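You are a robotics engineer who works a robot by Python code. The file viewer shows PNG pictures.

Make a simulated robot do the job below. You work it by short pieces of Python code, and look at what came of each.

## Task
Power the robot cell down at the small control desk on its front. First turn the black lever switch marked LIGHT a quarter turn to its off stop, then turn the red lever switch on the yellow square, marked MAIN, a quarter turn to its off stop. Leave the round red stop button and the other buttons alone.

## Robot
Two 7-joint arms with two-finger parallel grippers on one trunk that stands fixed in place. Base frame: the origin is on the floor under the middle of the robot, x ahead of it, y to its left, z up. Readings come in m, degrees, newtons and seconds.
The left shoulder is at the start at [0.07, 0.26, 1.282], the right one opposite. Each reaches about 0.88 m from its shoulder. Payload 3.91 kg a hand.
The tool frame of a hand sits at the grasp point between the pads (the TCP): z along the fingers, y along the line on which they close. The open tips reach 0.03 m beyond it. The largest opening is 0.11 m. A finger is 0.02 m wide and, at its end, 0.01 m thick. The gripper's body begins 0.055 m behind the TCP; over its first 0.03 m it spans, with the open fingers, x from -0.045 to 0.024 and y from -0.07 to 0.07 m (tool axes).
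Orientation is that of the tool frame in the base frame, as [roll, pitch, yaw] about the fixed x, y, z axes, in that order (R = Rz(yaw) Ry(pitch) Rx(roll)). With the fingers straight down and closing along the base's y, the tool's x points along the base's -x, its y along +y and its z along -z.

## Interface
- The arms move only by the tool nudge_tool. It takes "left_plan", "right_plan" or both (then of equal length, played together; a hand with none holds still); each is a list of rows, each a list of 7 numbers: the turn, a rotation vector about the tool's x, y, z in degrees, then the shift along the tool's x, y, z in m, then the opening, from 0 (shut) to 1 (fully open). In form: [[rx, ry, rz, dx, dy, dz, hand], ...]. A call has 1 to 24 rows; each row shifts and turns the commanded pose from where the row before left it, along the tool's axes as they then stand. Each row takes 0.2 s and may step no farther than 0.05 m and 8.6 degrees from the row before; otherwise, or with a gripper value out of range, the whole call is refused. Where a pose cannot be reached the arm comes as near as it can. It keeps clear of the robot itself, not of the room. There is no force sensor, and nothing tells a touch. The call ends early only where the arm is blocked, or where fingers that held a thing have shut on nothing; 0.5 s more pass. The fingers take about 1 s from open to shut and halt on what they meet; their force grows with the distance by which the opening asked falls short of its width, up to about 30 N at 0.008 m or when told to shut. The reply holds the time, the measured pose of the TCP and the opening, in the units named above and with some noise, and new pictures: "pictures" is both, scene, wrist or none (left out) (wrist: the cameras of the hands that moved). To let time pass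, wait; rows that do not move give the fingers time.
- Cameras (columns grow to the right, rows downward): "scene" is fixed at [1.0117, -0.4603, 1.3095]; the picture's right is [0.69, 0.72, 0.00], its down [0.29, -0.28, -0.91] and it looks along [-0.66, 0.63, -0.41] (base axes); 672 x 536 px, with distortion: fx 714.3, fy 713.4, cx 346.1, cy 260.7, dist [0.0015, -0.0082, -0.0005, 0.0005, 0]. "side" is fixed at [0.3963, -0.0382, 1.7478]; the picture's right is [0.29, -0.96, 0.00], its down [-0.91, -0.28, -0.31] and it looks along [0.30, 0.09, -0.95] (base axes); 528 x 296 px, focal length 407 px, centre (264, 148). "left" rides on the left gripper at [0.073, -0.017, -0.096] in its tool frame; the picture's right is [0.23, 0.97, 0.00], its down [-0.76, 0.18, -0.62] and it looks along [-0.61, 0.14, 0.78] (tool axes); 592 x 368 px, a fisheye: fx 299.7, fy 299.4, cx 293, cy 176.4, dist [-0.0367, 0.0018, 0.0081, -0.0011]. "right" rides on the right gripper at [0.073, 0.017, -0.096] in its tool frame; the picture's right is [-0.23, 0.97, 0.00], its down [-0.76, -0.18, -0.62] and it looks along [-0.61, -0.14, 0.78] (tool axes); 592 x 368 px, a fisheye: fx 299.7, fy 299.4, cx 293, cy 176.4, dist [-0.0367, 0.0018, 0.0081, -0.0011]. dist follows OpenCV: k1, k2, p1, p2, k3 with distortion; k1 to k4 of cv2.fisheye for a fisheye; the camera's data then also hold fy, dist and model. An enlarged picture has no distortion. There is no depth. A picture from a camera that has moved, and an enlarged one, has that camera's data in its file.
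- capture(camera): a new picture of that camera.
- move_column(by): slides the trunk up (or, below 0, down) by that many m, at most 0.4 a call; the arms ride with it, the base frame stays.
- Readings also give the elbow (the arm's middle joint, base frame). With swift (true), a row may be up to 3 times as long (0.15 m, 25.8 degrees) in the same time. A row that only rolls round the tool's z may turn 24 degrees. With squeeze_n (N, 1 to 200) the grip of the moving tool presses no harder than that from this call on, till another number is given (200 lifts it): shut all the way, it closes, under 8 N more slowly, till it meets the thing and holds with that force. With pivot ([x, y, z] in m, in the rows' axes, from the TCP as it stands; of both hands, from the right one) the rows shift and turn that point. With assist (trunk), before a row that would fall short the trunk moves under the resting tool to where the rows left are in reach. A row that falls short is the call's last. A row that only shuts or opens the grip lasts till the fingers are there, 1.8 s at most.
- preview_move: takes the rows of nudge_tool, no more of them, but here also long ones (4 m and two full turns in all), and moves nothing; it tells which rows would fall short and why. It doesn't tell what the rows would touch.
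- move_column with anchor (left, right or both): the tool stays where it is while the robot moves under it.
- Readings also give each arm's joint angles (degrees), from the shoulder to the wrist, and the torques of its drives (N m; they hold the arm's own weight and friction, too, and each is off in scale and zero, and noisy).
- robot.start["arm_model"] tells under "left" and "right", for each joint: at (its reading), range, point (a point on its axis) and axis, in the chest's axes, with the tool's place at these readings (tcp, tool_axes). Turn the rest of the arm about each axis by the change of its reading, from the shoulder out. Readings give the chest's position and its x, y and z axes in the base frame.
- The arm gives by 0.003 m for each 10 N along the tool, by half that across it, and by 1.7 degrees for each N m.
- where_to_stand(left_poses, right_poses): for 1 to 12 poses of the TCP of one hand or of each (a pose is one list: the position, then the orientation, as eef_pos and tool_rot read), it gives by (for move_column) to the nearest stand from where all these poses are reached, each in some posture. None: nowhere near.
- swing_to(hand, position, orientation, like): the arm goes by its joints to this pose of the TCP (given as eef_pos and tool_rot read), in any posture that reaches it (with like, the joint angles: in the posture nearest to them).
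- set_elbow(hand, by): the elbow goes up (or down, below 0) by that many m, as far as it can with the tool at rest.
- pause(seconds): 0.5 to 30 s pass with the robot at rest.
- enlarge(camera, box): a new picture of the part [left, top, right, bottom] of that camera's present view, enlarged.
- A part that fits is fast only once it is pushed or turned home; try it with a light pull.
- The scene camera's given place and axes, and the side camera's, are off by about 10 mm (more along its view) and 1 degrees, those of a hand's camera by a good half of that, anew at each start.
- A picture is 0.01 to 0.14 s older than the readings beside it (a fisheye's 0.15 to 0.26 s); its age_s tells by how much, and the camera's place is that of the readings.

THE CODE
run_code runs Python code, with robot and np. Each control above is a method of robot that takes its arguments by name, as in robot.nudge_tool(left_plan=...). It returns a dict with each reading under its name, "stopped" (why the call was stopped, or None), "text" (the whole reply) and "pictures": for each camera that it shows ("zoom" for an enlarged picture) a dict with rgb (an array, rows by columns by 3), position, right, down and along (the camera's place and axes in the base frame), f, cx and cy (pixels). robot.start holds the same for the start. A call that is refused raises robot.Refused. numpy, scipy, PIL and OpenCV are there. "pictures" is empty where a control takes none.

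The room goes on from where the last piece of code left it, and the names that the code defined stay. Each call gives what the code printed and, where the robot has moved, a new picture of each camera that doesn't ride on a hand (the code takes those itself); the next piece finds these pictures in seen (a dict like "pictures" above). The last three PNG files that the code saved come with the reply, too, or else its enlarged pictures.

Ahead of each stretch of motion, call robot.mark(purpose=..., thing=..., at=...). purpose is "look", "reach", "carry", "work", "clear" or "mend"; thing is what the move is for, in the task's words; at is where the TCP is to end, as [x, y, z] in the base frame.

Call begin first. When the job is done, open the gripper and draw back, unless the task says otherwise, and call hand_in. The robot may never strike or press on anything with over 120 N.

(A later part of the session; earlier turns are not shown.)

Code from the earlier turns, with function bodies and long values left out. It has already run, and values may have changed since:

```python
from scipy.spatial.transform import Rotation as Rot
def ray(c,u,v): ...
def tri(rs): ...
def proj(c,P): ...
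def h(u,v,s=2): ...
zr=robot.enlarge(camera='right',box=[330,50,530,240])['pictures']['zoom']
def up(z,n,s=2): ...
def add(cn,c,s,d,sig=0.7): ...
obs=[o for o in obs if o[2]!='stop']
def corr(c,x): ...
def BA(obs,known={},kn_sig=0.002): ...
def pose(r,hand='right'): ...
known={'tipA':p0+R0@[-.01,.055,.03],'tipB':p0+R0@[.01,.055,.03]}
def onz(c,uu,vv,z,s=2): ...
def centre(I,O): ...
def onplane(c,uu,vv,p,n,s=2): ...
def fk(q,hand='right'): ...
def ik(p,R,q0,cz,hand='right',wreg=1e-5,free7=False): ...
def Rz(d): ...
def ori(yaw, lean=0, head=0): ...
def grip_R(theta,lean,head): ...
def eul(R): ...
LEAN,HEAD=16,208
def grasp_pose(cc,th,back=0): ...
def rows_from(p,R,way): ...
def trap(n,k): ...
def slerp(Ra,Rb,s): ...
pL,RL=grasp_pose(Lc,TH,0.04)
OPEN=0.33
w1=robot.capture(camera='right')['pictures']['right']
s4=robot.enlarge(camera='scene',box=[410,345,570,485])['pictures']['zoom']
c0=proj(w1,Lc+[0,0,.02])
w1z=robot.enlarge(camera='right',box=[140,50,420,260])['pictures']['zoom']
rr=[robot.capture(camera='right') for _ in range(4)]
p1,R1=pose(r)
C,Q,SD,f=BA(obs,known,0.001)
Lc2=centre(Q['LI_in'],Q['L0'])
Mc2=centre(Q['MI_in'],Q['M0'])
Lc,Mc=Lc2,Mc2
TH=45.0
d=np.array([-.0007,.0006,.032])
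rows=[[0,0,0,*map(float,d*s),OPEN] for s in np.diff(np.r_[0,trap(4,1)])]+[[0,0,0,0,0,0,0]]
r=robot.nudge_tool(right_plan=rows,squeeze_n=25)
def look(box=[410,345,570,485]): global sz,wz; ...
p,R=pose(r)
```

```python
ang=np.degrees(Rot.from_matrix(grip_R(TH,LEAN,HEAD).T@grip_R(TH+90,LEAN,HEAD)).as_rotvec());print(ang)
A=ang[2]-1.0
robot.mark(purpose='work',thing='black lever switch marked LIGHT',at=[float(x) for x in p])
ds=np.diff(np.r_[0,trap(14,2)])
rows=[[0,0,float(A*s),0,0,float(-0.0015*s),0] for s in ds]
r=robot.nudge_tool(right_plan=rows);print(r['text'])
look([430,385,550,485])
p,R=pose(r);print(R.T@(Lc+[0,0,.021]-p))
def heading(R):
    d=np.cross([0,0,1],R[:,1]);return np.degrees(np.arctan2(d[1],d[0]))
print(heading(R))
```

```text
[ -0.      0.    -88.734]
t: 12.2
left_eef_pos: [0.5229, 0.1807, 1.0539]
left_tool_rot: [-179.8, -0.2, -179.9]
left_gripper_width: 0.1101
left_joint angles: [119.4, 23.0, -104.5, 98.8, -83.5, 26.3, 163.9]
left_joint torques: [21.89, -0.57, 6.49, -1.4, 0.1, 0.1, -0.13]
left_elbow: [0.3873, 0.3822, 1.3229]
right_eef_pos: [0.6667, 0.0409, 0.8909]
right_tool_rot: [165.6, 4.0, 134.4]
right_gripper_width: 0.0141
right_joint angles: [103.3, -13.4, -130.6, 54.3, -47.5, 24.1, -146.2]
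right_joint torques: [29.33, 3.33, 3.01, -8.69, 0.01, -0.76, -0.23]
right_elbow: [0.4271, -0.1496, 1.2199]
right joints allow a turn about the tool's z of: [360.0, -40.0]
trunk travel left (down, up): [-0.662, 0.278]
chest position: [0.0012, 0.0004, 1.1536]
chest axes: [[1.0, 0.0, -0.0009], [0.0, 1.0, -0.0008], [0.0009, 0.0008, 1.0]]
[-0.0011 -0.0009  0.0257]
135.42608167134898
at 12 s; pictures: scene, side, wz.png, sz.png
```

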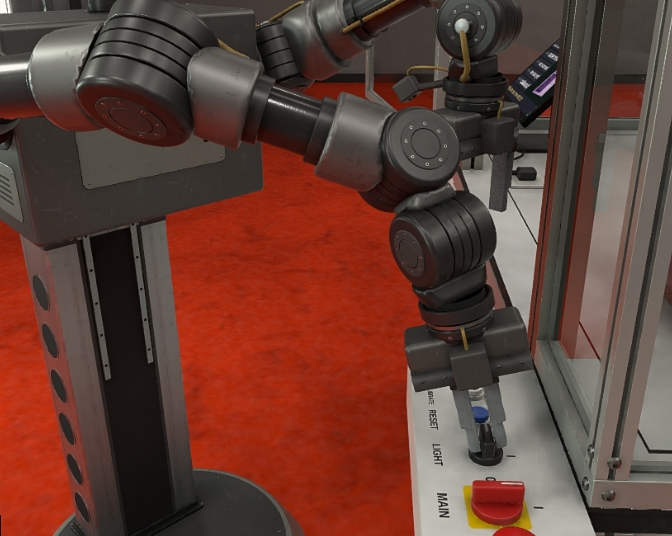

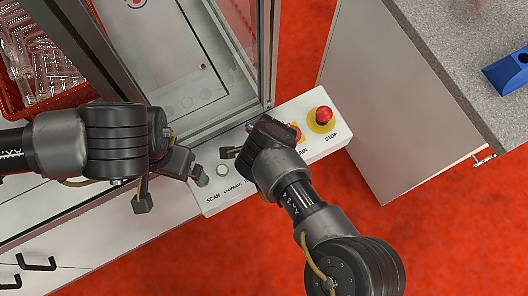

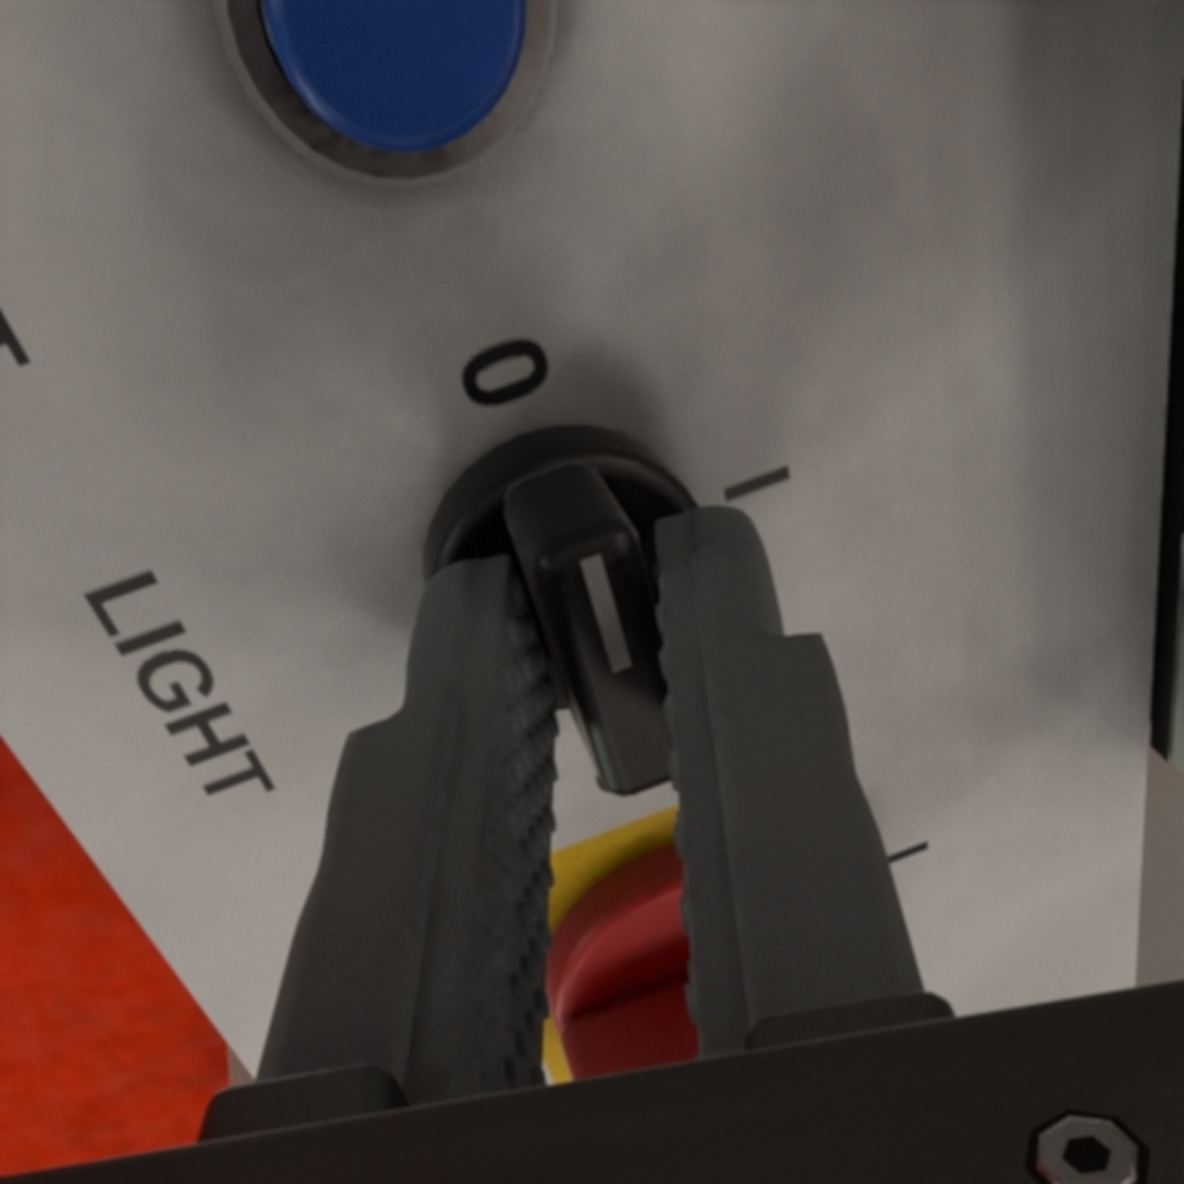

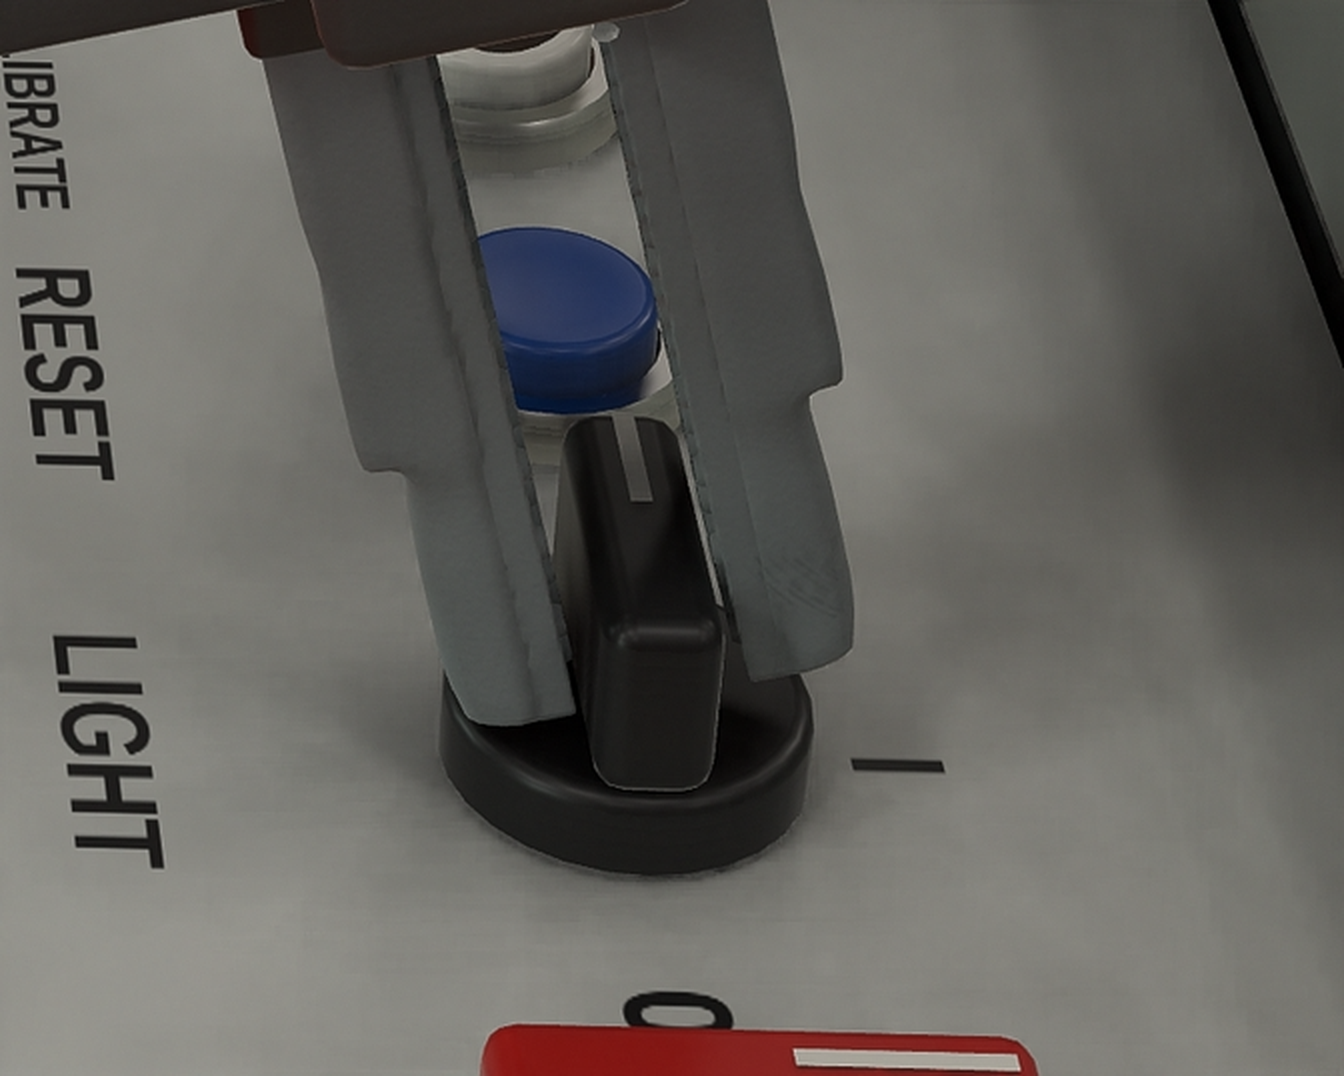

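```python
zt=Q['Lstripe_in'][2]
def ang2(c,p1_,p2_,z):
    d=onz(c,*p2_,z)-onz(c,*p1_,z);return np.degrees(np.arctan2(d[1],d[0])),np.linalg.norm(d)
wc=corr(wz,C['right']);sc=corr(sz,C['scene'])
print('wrist stripe',ang2(wc,(622,671),(590,557),zt),'I',ang2(wc,(726,494),(789,472),Lc[2]))
print('scene stripe',ang2(sc,(642,501),(623,416),zt),'body',ang2(sc,(662,622),(623,416),zt),'I',ang2(sc,(852,764),(944,767),Lc[2]))
# path to MAIN
R=grip_R(TH+91,LEAN,HEAD);p=pose(r)[0]
pM,RM=grasp_pose(Mc,TH,0.03)
n=15
sH=np.r_[0,0,trap(n-2,3)];sR=np.r_[0,trap(n-1,2)];lift=np.r_[trap(4,1),np.ones(n-4)]
pM0=grasp_pose(Mc,TH)[0]
way=[(p,R,OPEN)]+[(p+(pM0-p)*s-R[:,2]*(0.03*l+0.008*np.sin(np.pi*s)),slerp(R,RM,t),OPEN) for s,t,l in zip(sH,sR,lift)]
rows=rows_from(p,R,way);print(np.array(rows).round(4))
print(robot.preview_move(right_plan=rows)['text'])
```

```text
wrist stripe (np.float64(135.00061316924425), np.float64(0.013867161184788784)) I (np.float64(44.44047321787154), np.float64(0.008190993088700102))
scene stripe (np.float64(134.91924494731836), np.float64(0.012867030411478996)) body (np.float64(133.72709654331257), np.float64(0.030504507802976)) I (np.float64(44.18867379742784), np.float64(0.008510512036118209))
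[[ 0.      0.      0.      0.      0.      0.      0.33  ]
 [ 0.      0.      0.      0.     -0.     -0.005   0.33  ]
 [ 0.      0.      2.4917 -0.      0.     -0.01    0.33  ]
 [-0.      0.      4.9834 -0.0018  0.     -0.0105  0.33  ]
 [-0.     -0.      7.4752 -0.0036  0.0003 -0.0059  0.33  ]
 [ 0.     -0.      7.4752 -0.0053  0.0012 -0.0013  0.33  ]
 [-0.     -0.      7.4752 -0.0068  0.0025 -0.0014  0.33  ]
 [ 0.     -0.      7.4752 -0.0064  0.0034 -0.0008  0.33  ]
 [ 0.      0.      7.4752 -0.0059  0.0042 -0.0001  0.33  ]
 [-0.     -0.      7.4752 -0.0053  0.0049  0.0006  0.33  ]
 [-0.     -0.      7.4752 -0.0046  0.0056  0.0014  0.33  ]
 [-0.     -0.      7.4752 -0.0039  0.0061  0.0021  0.33  ]
 [ 0.      0.      7.4752 -0.003   0.0066  0.0027  0.33  ]
 [ 0.     -0.      7.4752 -0.0016  0.0052  0.0022  0.33  ]
 [-0.      0.      4.9834 -0.0006  0.0036  0.0016  0.33  ]
 [-0.     -0.      2.4917 -0.0002  0.0018  0.0008  0.33  ]]
every row is in reach
at 12 s; pictures: scene, side
```

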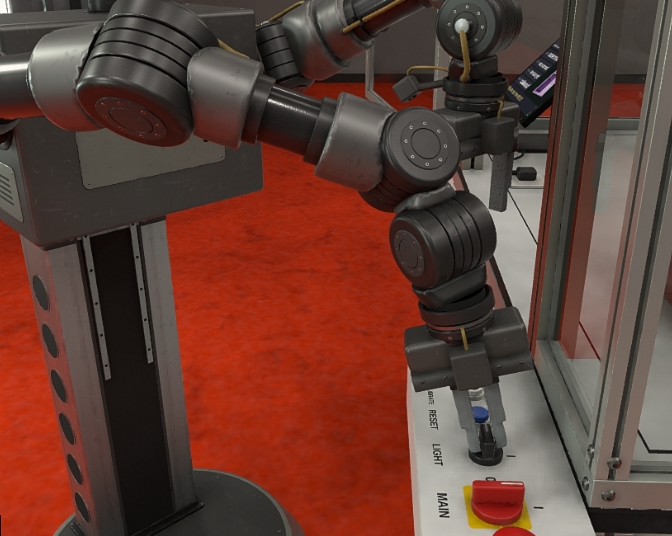

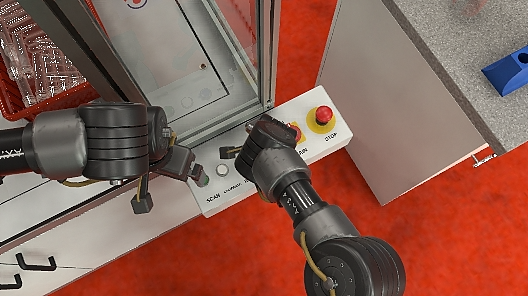

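```python
robot.mark(purpose='clear',thing='black lever switch marked LIGHT',at=[float(x) for x in p])
r=robot.nudge_tool(right_plan=[[0,0,0,0,0,0,0.21]]);print(r['right_gripper_width'],r['right_eef_pos'],r['right_tool_rot'],r['stopped'])
p=pose(r)[0]
gs=[0.25,0.3]+[OPEN]*(n-2)
way=[(p+(pM0-p)*s-R[:,2]*(0.03*l+0.008*np.sin(np.pi*s)),slerp(R,RM,t),g) for s,t,l,g in zip(sH,sR,lift,gs)]
robot.mark(purpose='reach',thing='red lever switch marked MAIN',at=[float(x) for x in pM0])
r=robot.nudge_tool(right_plan=rows_from(p,R,way));print(r['text'])
look([420,400,570,536])
p,R=pose(r);print(R.T@(Mc+[0,0,.021]-p),heading(R))
wc=corr(wz,C['right'])
for k in ('Mstripe_in','Mstripe_out','MI_in','MI_out','M0'): print(k,proj(wc,Q[k])*2+.5)
```

```text
0.0232 [0.6676, 0.0379, 0.8936] [165.0, 4.5, 134.5] None
t: 16.6
left_eef_pos: [0.5229, 0.1792, 1.0534]
left_tool_rot: [-179.9, -0.1, -179.9]
left_gripper_width: 0.1101
left_joint angles: [119.4, 23.0, -104.5, 98.8, -83.5, 26.2, 163.9]
left_joint torques: [22.39, -0.48, 6.71, -1.11, 0.13, -0.03, -0.18]
left_elbow: [0.3881, 0.3811, 1.325]
right_eef_pos: [0.7094, -0.0156, 0.9178]
right_tool_rot: [175.4, -15.4, 46.1]
right_gripper_width: 0.0365
right_joint angles: [97.3, -9.3, -112.4, 36.1, -65.6, 17.9, -84.0]
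right_joint torques: [27.88, 0.4, 4.57, -5.75, 0.97, -0.05, -0.16]
right_elbow: [0.4378, -0.1723, 1.1868]
right joints allow a turn about the tool's z of: [290.0, -120.0]
trunk travel left (down, up): [-0.662, 0.278]
chest position: [-0.0005, -0.0003, 1.153]
chest axes: [[1.0, 0.0, -0.0002], [0.0, 1.0, 0.0], [0.0002, 0.0, 1.0]]
[0.0008 0.0007 0.0542] 44.875996708588715
Mstripe_in [620.5725 499.2866]
Mstripe_out [584.896  338.5954]
MI_in [547.4766 227.5725]
MI_out [531.4406 156.5557]
M0 [357.4706 546.3411]
at 17 s; pictures: scene, side, wz.png, sz.png
```

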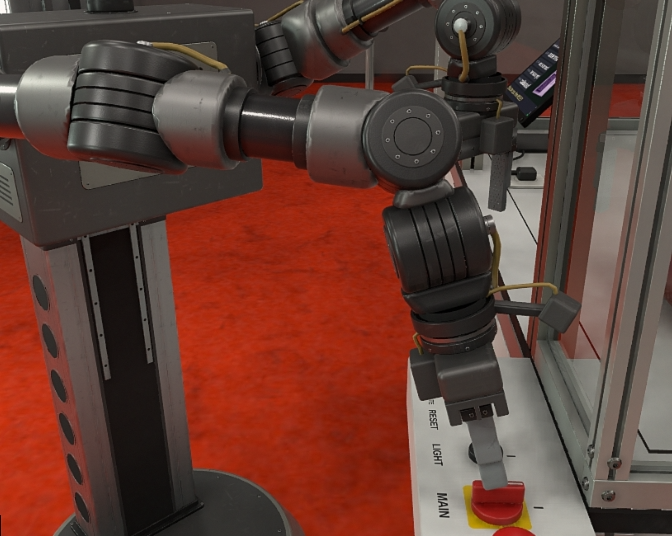

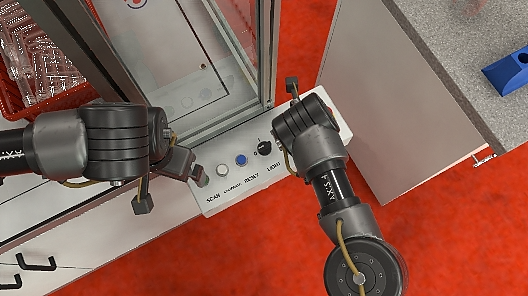

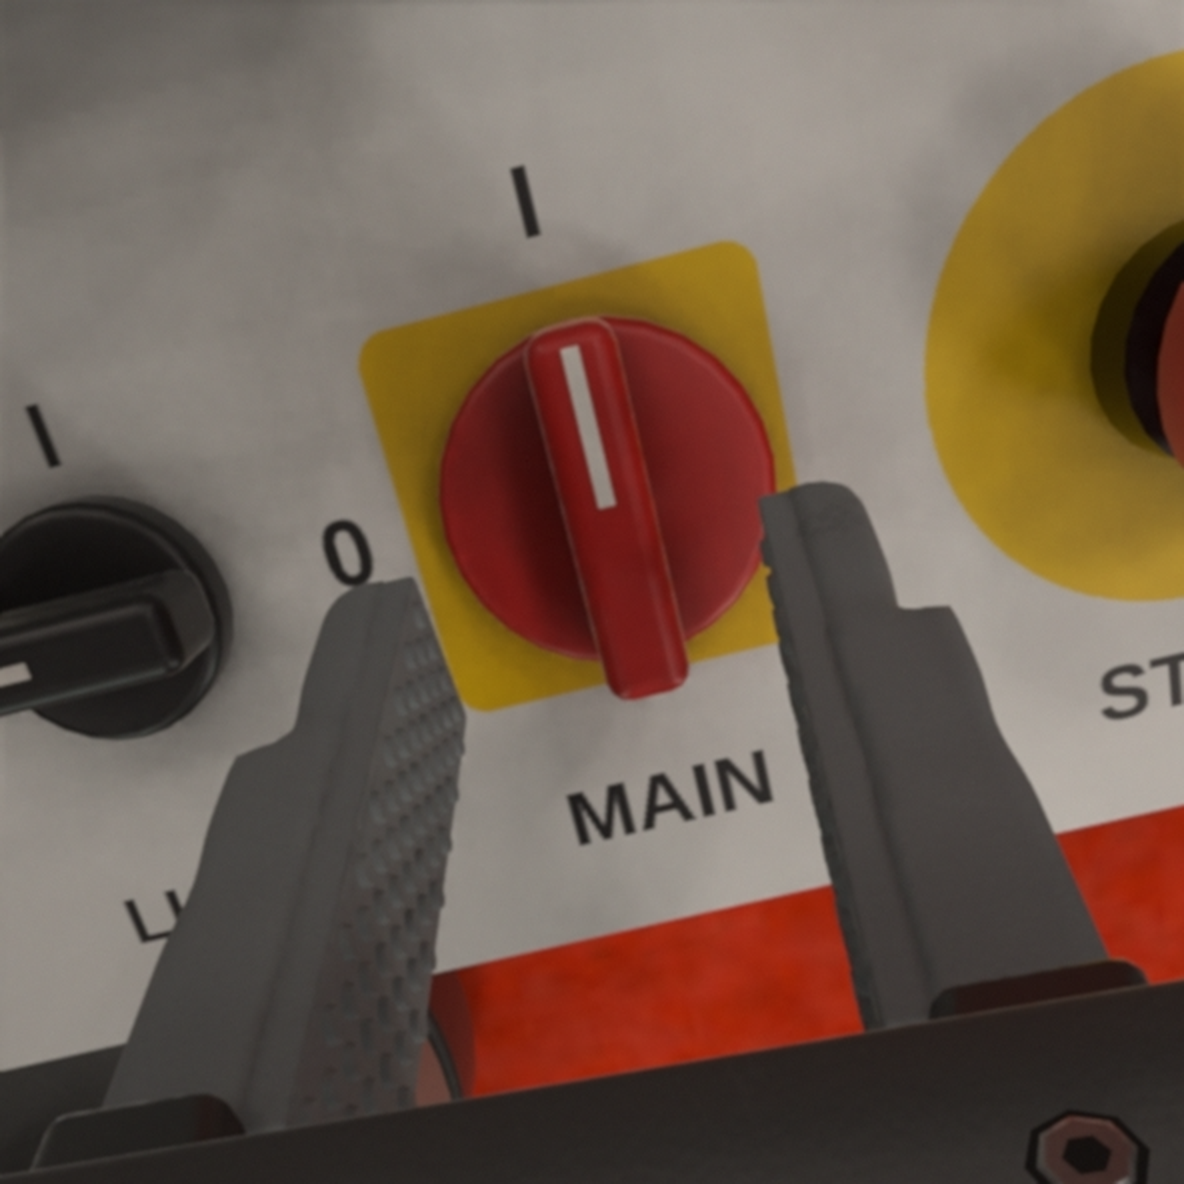

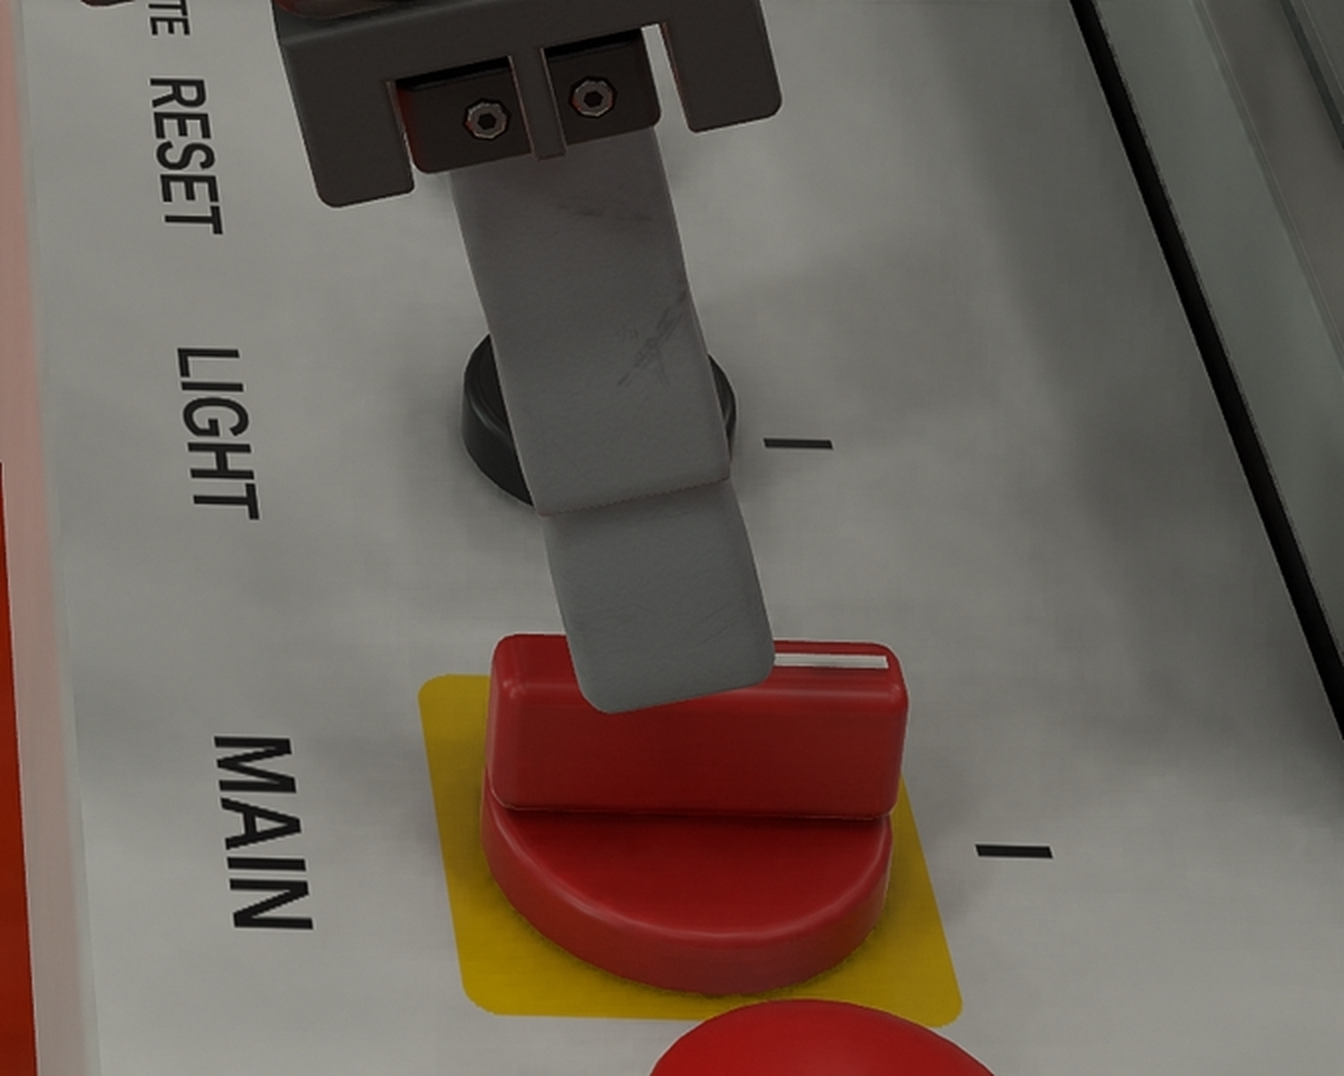

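```python
off=np.mean([onz(wc,*px,Q[k][2])-Q[k] for k,px in (('Mstripe_in',(606,507)),('Mstripe_out',(569,347)),('MI_in',(533,236)),('M0',(348,552)))],axis=0)
Mc=Mc+off;t=R.T@(Mc+[0,0,.021]-p);print(off,t)
d=t-[0,0,.0265]
robot.mark(purpose='reach',thing='red lever switch marked MAIN',at=[float(x) for x in p+R@d])
rows=[[0,0,0,*map(float,d*s),OPEN] for s in np.diff(np.r_[0,trap(4,1)])]+[[0,0,0,0,0,0,0]]
r=robot.nudge_tool(right_plan=rows,squeeze_n=25);print(r['text'])
look([430,430,560,536])
p,R=pose(r);print(R.T@(Mc+[0,0,.021]-p),heading(R))
rows=[[0,0,float(A*s),0,0,float(-0.001*s),0] for s in ds]
print(robot.preview_move(right_plan=rows)['text'])
```

```text
[-0.0017  0.001   0.    ] [ 0.0004 -0.0012  0.054 ]
t: 18.8
left_eef_pos: [0.5221, 0.1785, 1.0527]
left_tool_rot: [-179.9, -0.2, -179.9]
left_gripper_width: 0.1101
left_joint angles: [119.4, 23.0, -104.5, 98.8, -83.5, 26.2, 163.9]
left_joint torques: [21.63, -0.35, 6.9, -1.4, 0.1, -0.12, -0.13]
left_elbow: [0.3881, 0.3811, 1.325]
right_eef_pos: [0.7164, -0.012, 0.8889]
right_tool_rot: [175.4, -15.4, 46.1]
right_gripper_width: 0.0119
right_joint angles: [94.1, -12.4, -116.5, 29.3, -62.9, 20.9, -85.6]
right_joint torques: [25.48, -2.79, 4.43, -4.45, 0.59, 0.89, -0.06]
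right_elbow: [0.4359, -0.1538, 1.163]
right joints allow a turn about the tool's z of: [270.0, -120.0]
trunk travel left (down, up): [-0.662, 0.278]
chest position: [0.0018, 0.0002, 1.1536]
chest axes: [[1.0, -0.0003, -0.001], [0.0003, 1.0, 0.0003], [0.001, -0.0003, 1.0]]
[ 0.0009 -0.0013  0.024 ] 44.875996708588715
every row is in reach
at 19 s; pictures: scene, side, wz.png, sz.png
```

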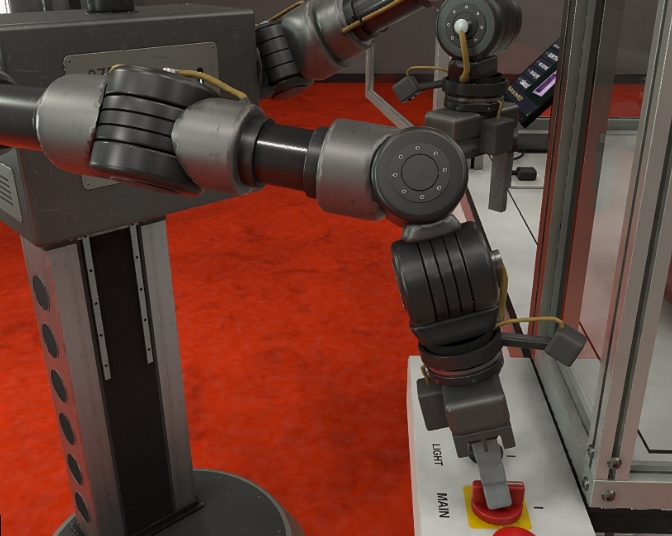

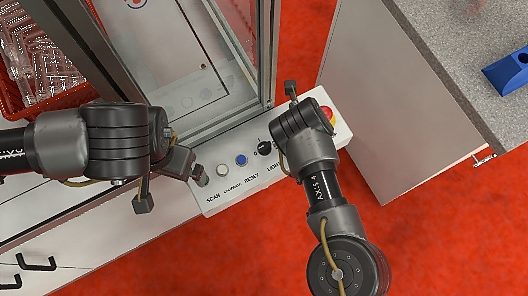

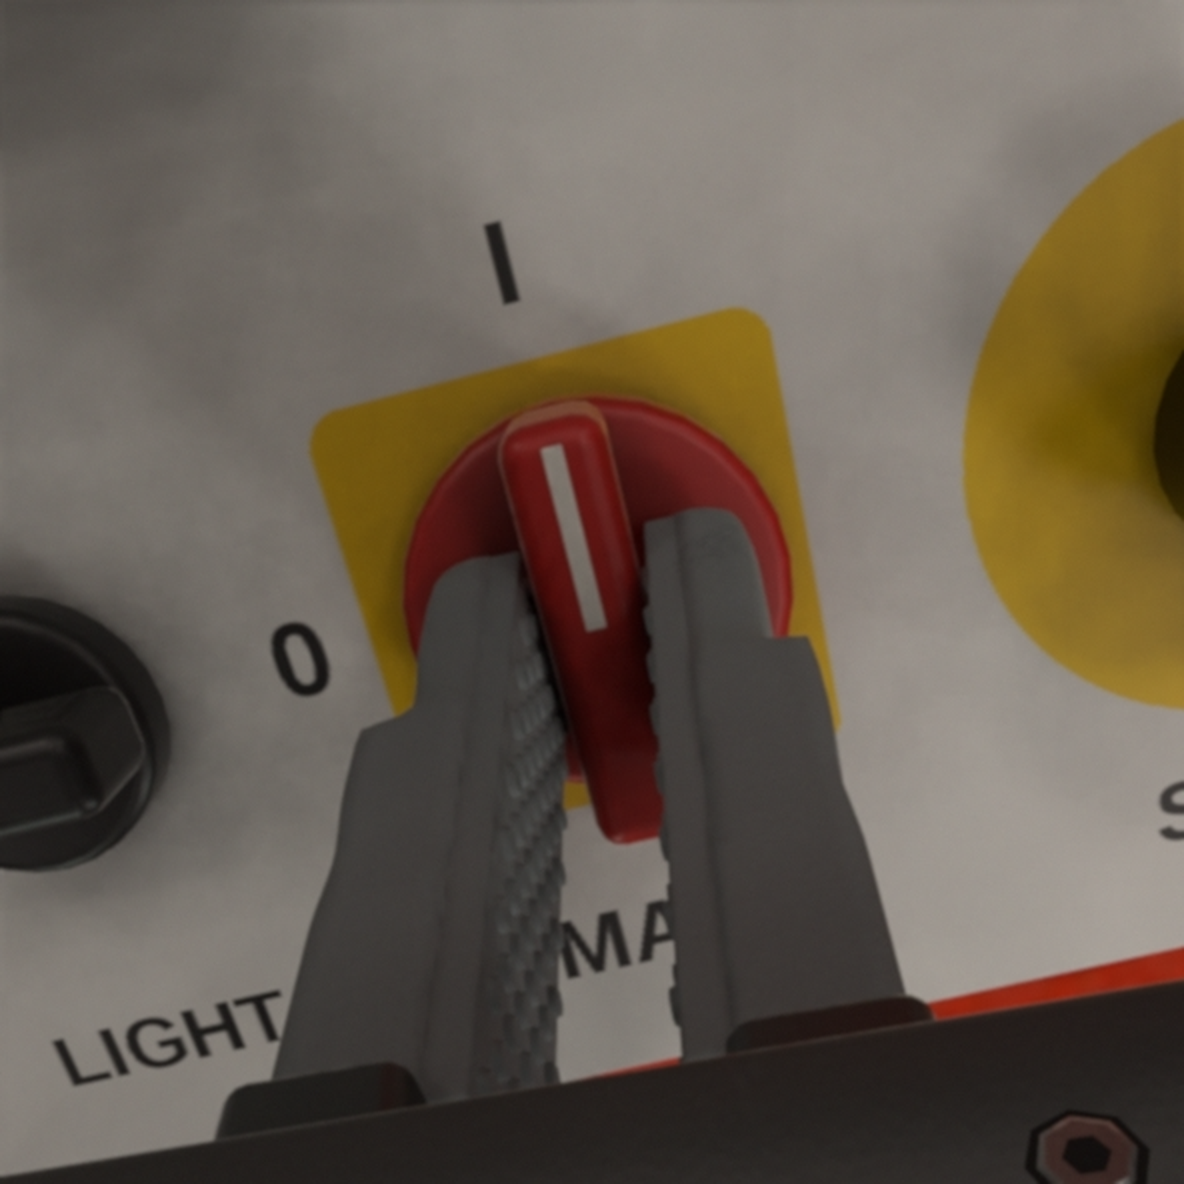

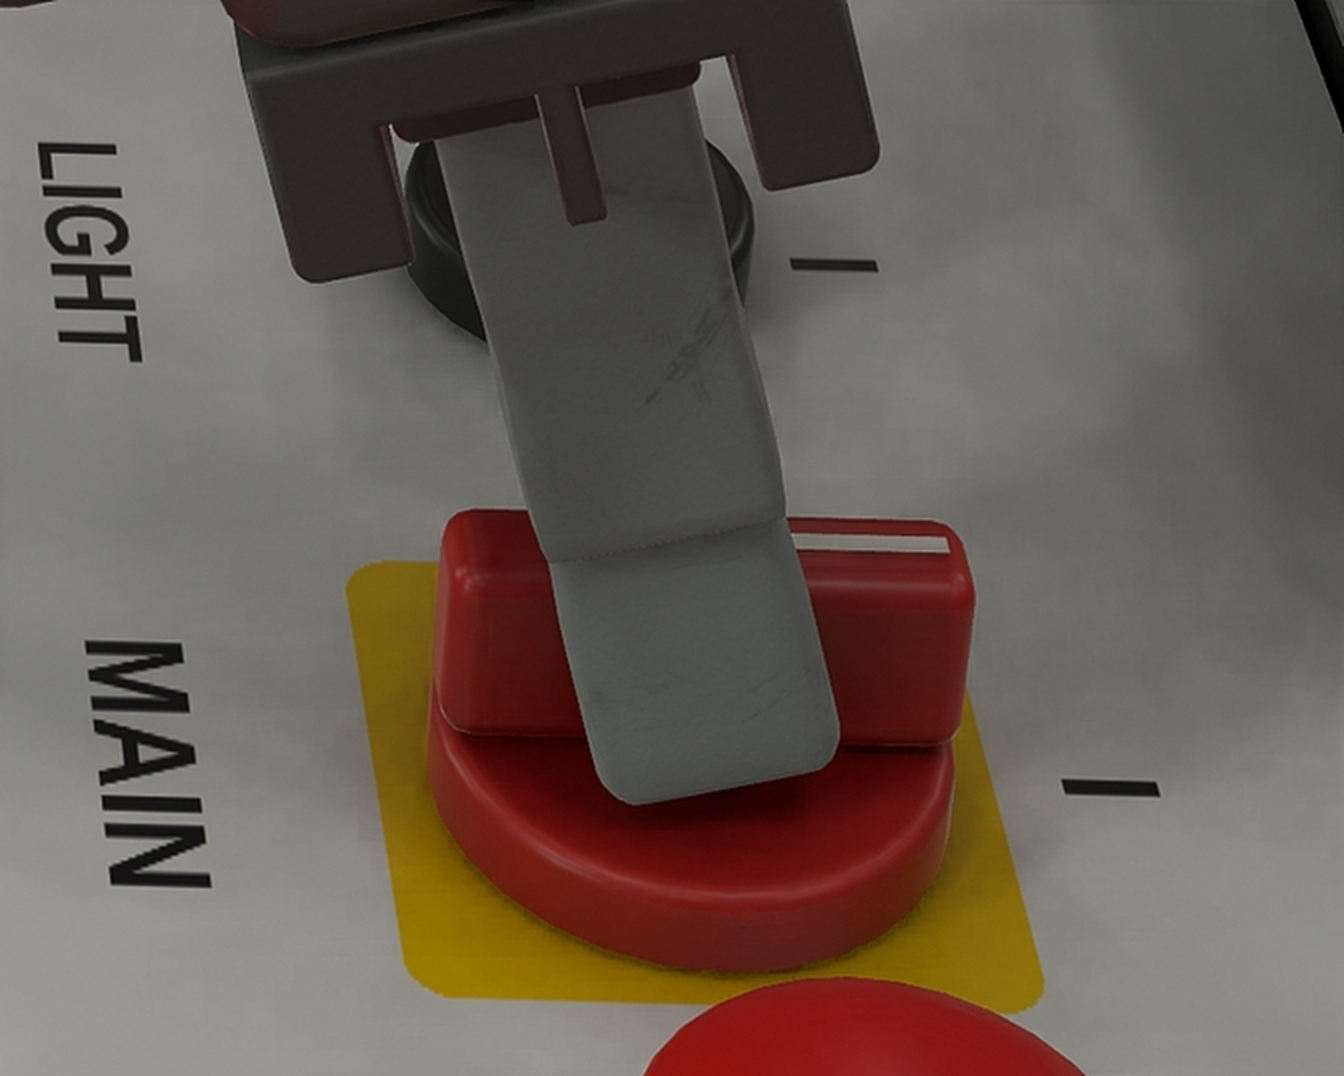

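```python
robot.mark(purpose='work',thing='red lever switch marked MAIN',at=[float(x) for x in p])
rows=[[0,0,float((A-0.5)*s),0,0,float(-0.0015*s),0] for s in ds]
r=robot.nudge_tool(right_plan=rows);print(r['text'])
look([430,430,560,536])
p,R=pose(r);print(R.T@(Mc+[0,0,.021]-p),heading(R))
```

```text
t: 22.0
left_eef_pos: [0.5237, 0.1798, 1.0534]
left_tool_rot: [-179.9, -0.2, -179.9]
left_gripper_width: 0.1101
left_joint angles: [119.4, 23.0, -104.5, 98.7, -83.6, 26.3, 163.9]
left_joint torques: [22.64, -1.15, 7.32, -1.32, 0.16, 0.02, -0.24]
left_elbow: [0.3857, 0.3807, 1.3258]
right_eef_pos: [0.7178, -0.0118, 0.8919]
right_tool_rot: [165.5, 4.4, 134.6]
right_gripper_width: 0.0139
right_joint angles: [100.3, -12.7, -138.0, 41.5, -44.4, 33.5, -153.7]
right_joint torques: [27.7, -0.2, 3.42, -6.85, 0.71, 0.94, -0.29]
right_elbow: [0.4313, -0.1571, 1.199]
right joints allow a turn about the tool's z of: [360.0, -30.0]
trunk travel left (down, up): [-0.662, 0.278]
chest position: [0.002, 0.0003, 1.1536]
chest axes: [[1.0, 0.0, -0.0014], [0.0, 1.0, -0.0006], [0.0014, 0.0006, 1.0]]
[ 0.0024 -0.0005  0.0265] 135.73665010729954
at 22 s; pictures: scene, side, wz.png, sz.png
```

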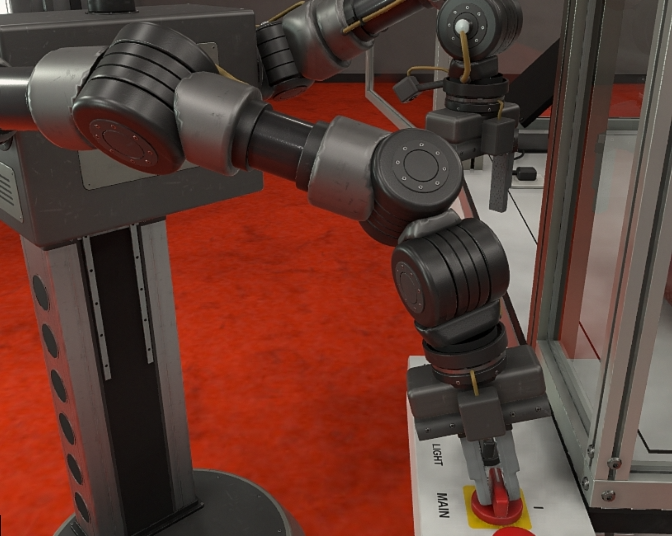

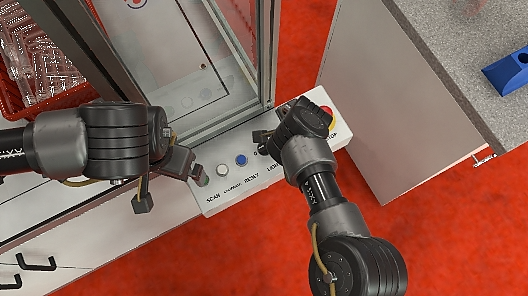

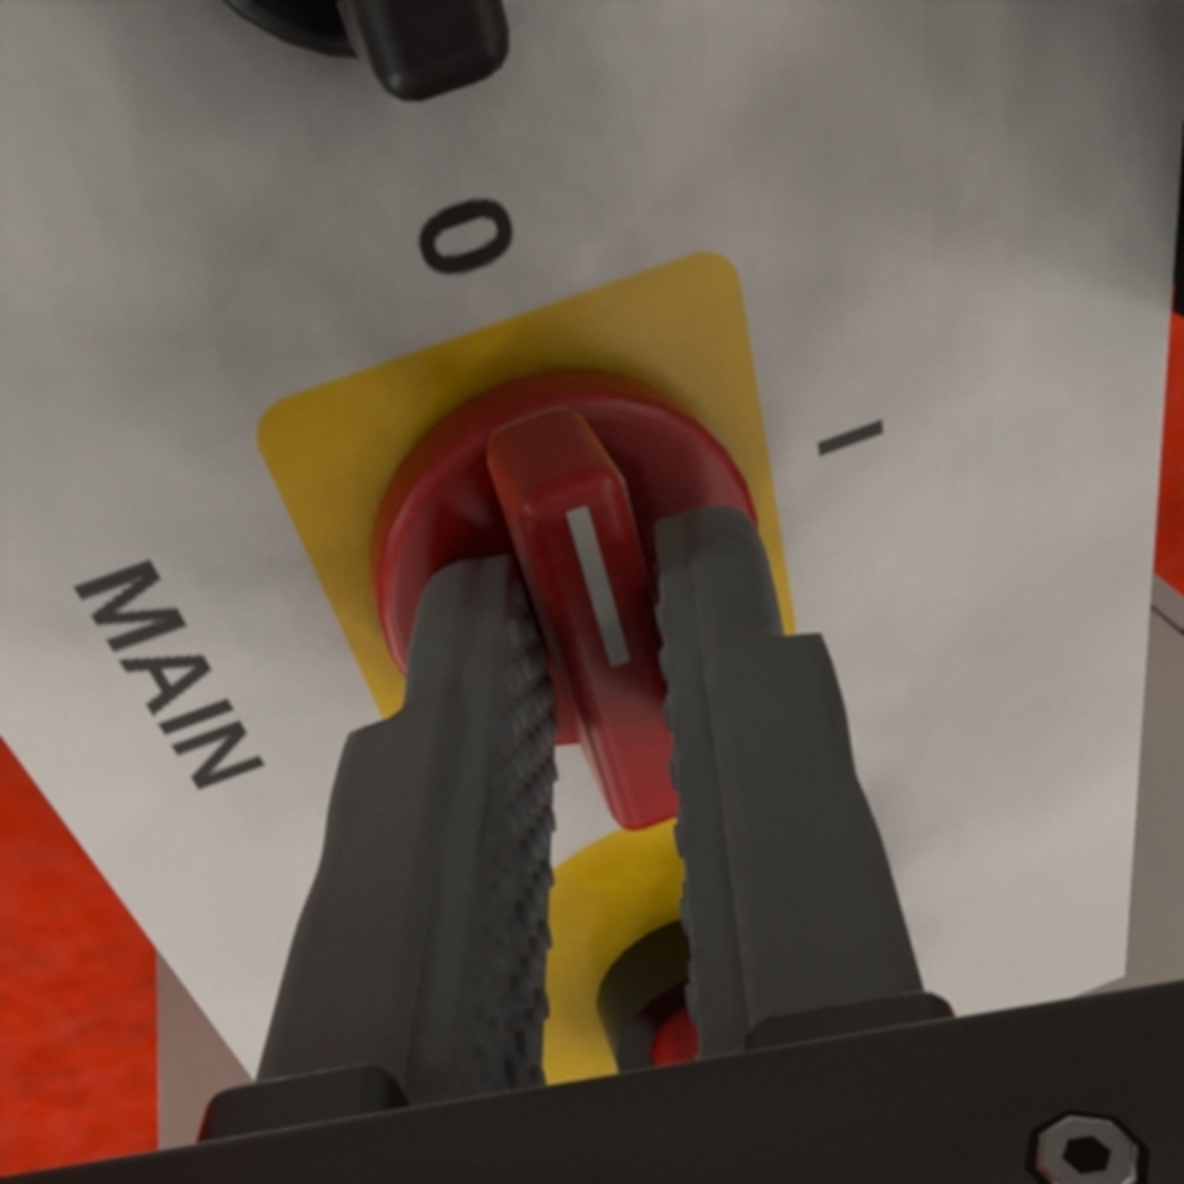

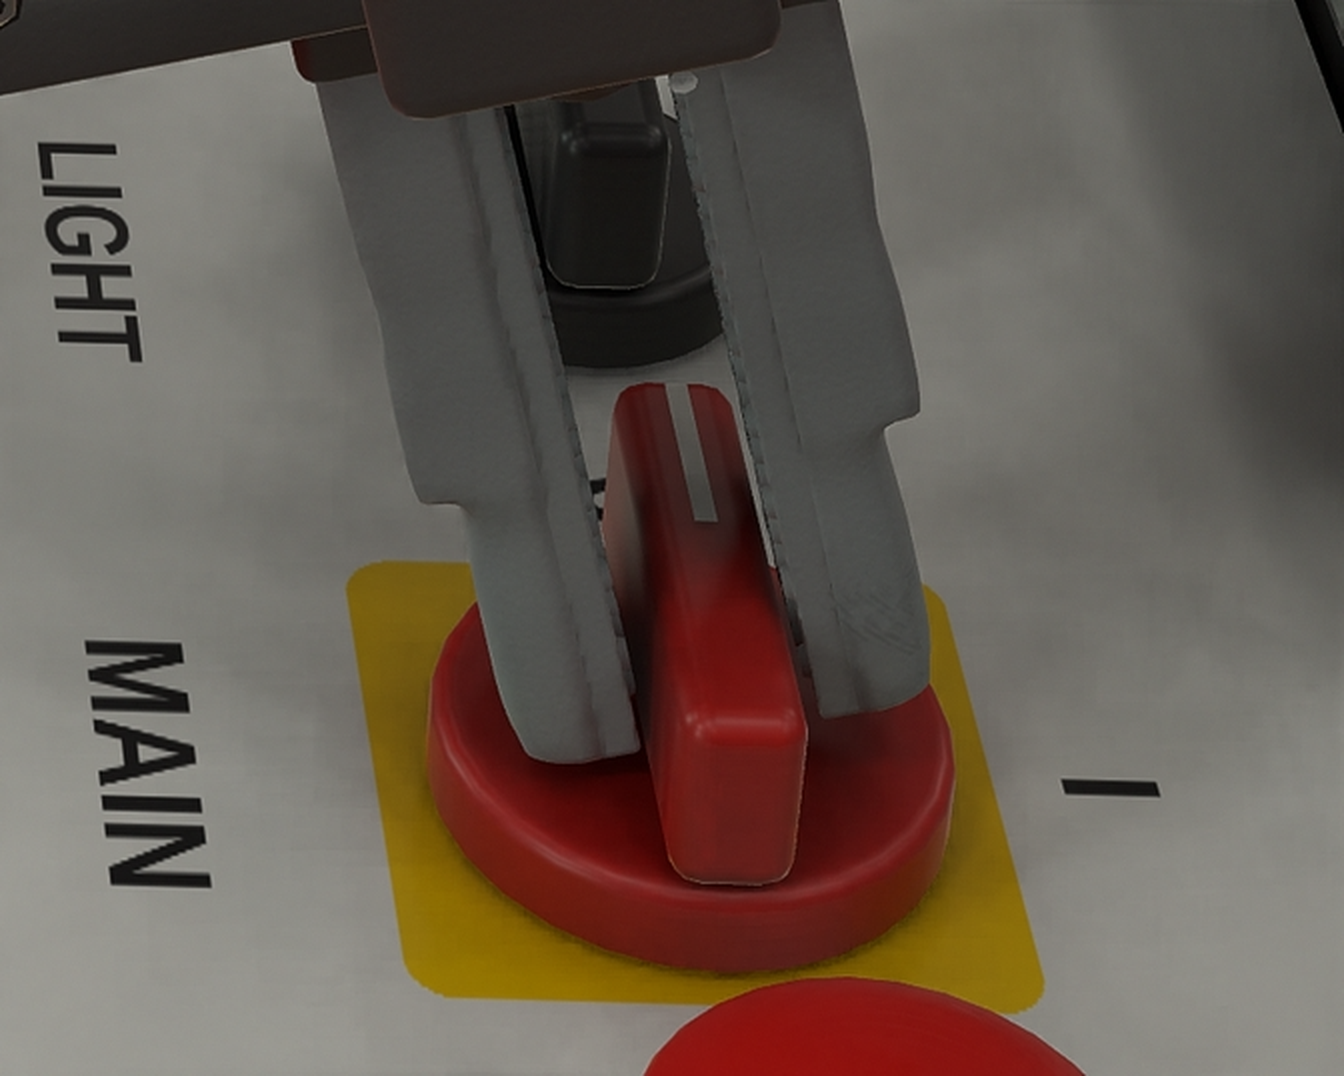

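```python
wc=corr(wz,C['right']);sc=corr(sz,C['scene'])
print('wrist stripe',ang2(wc,(620,664),(576,509),zt),'I',ang2(wc,(819,450),(882,426),Lc[2]))
print('scene stripe',ang2(sc,(706,521),(675,384),zt))
R=grip_R(TH+91.5,LEAN,HEAD)
B=[np.zeros(3),-R[:,2]*0.07,np.array([-0.12,-0.10,0.10])]
n=9
ts=trap(n,3);gs=[0.25,0.3,0.4,0.55,0.7,0.85,1,1,1]
way=[(p+2*t*(1-t)*B[1]+t*t*B[2],R,g) for t,g in zip(ts,gs)]
back=rows_from(p,R,way);print(np.array([x[0]-p for x in way]))
print(robot.preview_move(right_plan=back)['text'])
```

```text
wrist stripe (np.float64(135.44863315148405), np.float64(0.01850300971269331)) I (np.float64(46.5219569556005), np.float64(0.008304514307039181))
scene stripe (np.float64(135.0228645304653), np.float64(0.018247775652988588))
[[-0.0016 -0.0009  0.0055]
 [-0.0056 -0.0035  0.0163]
 [-0.0139 -0.0096  0.0315]
 [-0.0291 -0.0218  0.0501]
 [-0.0491 -0.0384  0.0667]
 [-0.0739 -0.0596  0.0815]
 [-0.0956 -0.0785  0.0913]
 [-0.1116 -0.0926  0.0972]
 [-0.12   -0.1     0.1   ]]
every row is in reach
at 22 s; pictures: scene, side
```

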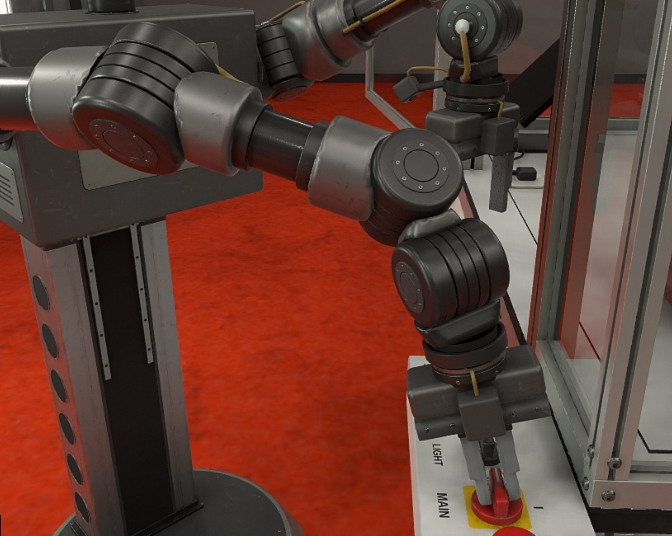

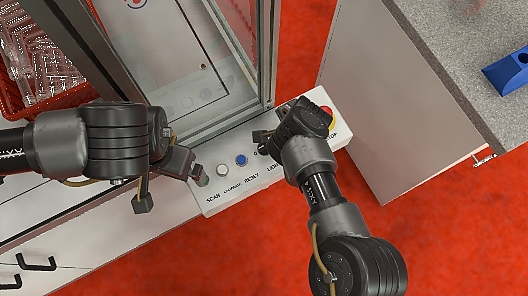

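```python
robot.mark(purpose='clear',thing='red lever switch marked MAIN',at=[float(x) for x in p+B[2]])
r=robot.nudge_tool(right_plan=[[0,0,0,0,0,0,0.22]]+back);print(r['text'])
e1=robot.enlarge(camera='side',box=[190,95,345,195])['pictures']['zoom'];up(e1,'e1')
e2=robot.enlarge(camera='scene',box=[420,400,570,536])['pictures']['zoom'];up(e2,'e2')
```

```text
t: 24.7
left_eef_pos: [0.5228, 0.1791, 1.0529]
left_tool_rot: [-179.9, -0.1, -179.9]
left_gripper_width: 0.1101
left_joint angles: [119.4, 23.0, -104.4, 98.7, -83.6, 26.3, 163.9]
left_joint torques: [22.18, -2.18, 7.05, -1.05, 0.1, 0.0, -0.15]
left_elbow: [0.3857, 0.3807, 1.3258]
right_eef_pos: [0.5939, -0.1104, 0.9937]
right_tool_rot: [165.0, 4.4, 134.8]
right_gripper_width: 0.1102
right_joint angles: [121.4, 13.9, -124.9, 96.1, -50.4, 14.9, -141.8]
right_joint torques: [23.93, 0.56, 5.26, -6.71, 0.48, -0.16, -0.16]
right_elbow: [0.3976, -0.3274, 1.3345]
right joints allow a turn about the tool's z of: [320.0, -40.0]
trunk travel left (down, up): [-0.662, 0.278]
chest position: [0.0007, 0.0002, 1.1518]
chest axes: [[1.0, 0.0, -0.0002], [0.0, 1.0, 0.0], [0.0002, 0.0, 1.0]]
at 25 s; pictures: scene, side, e1.png, e2.png
```

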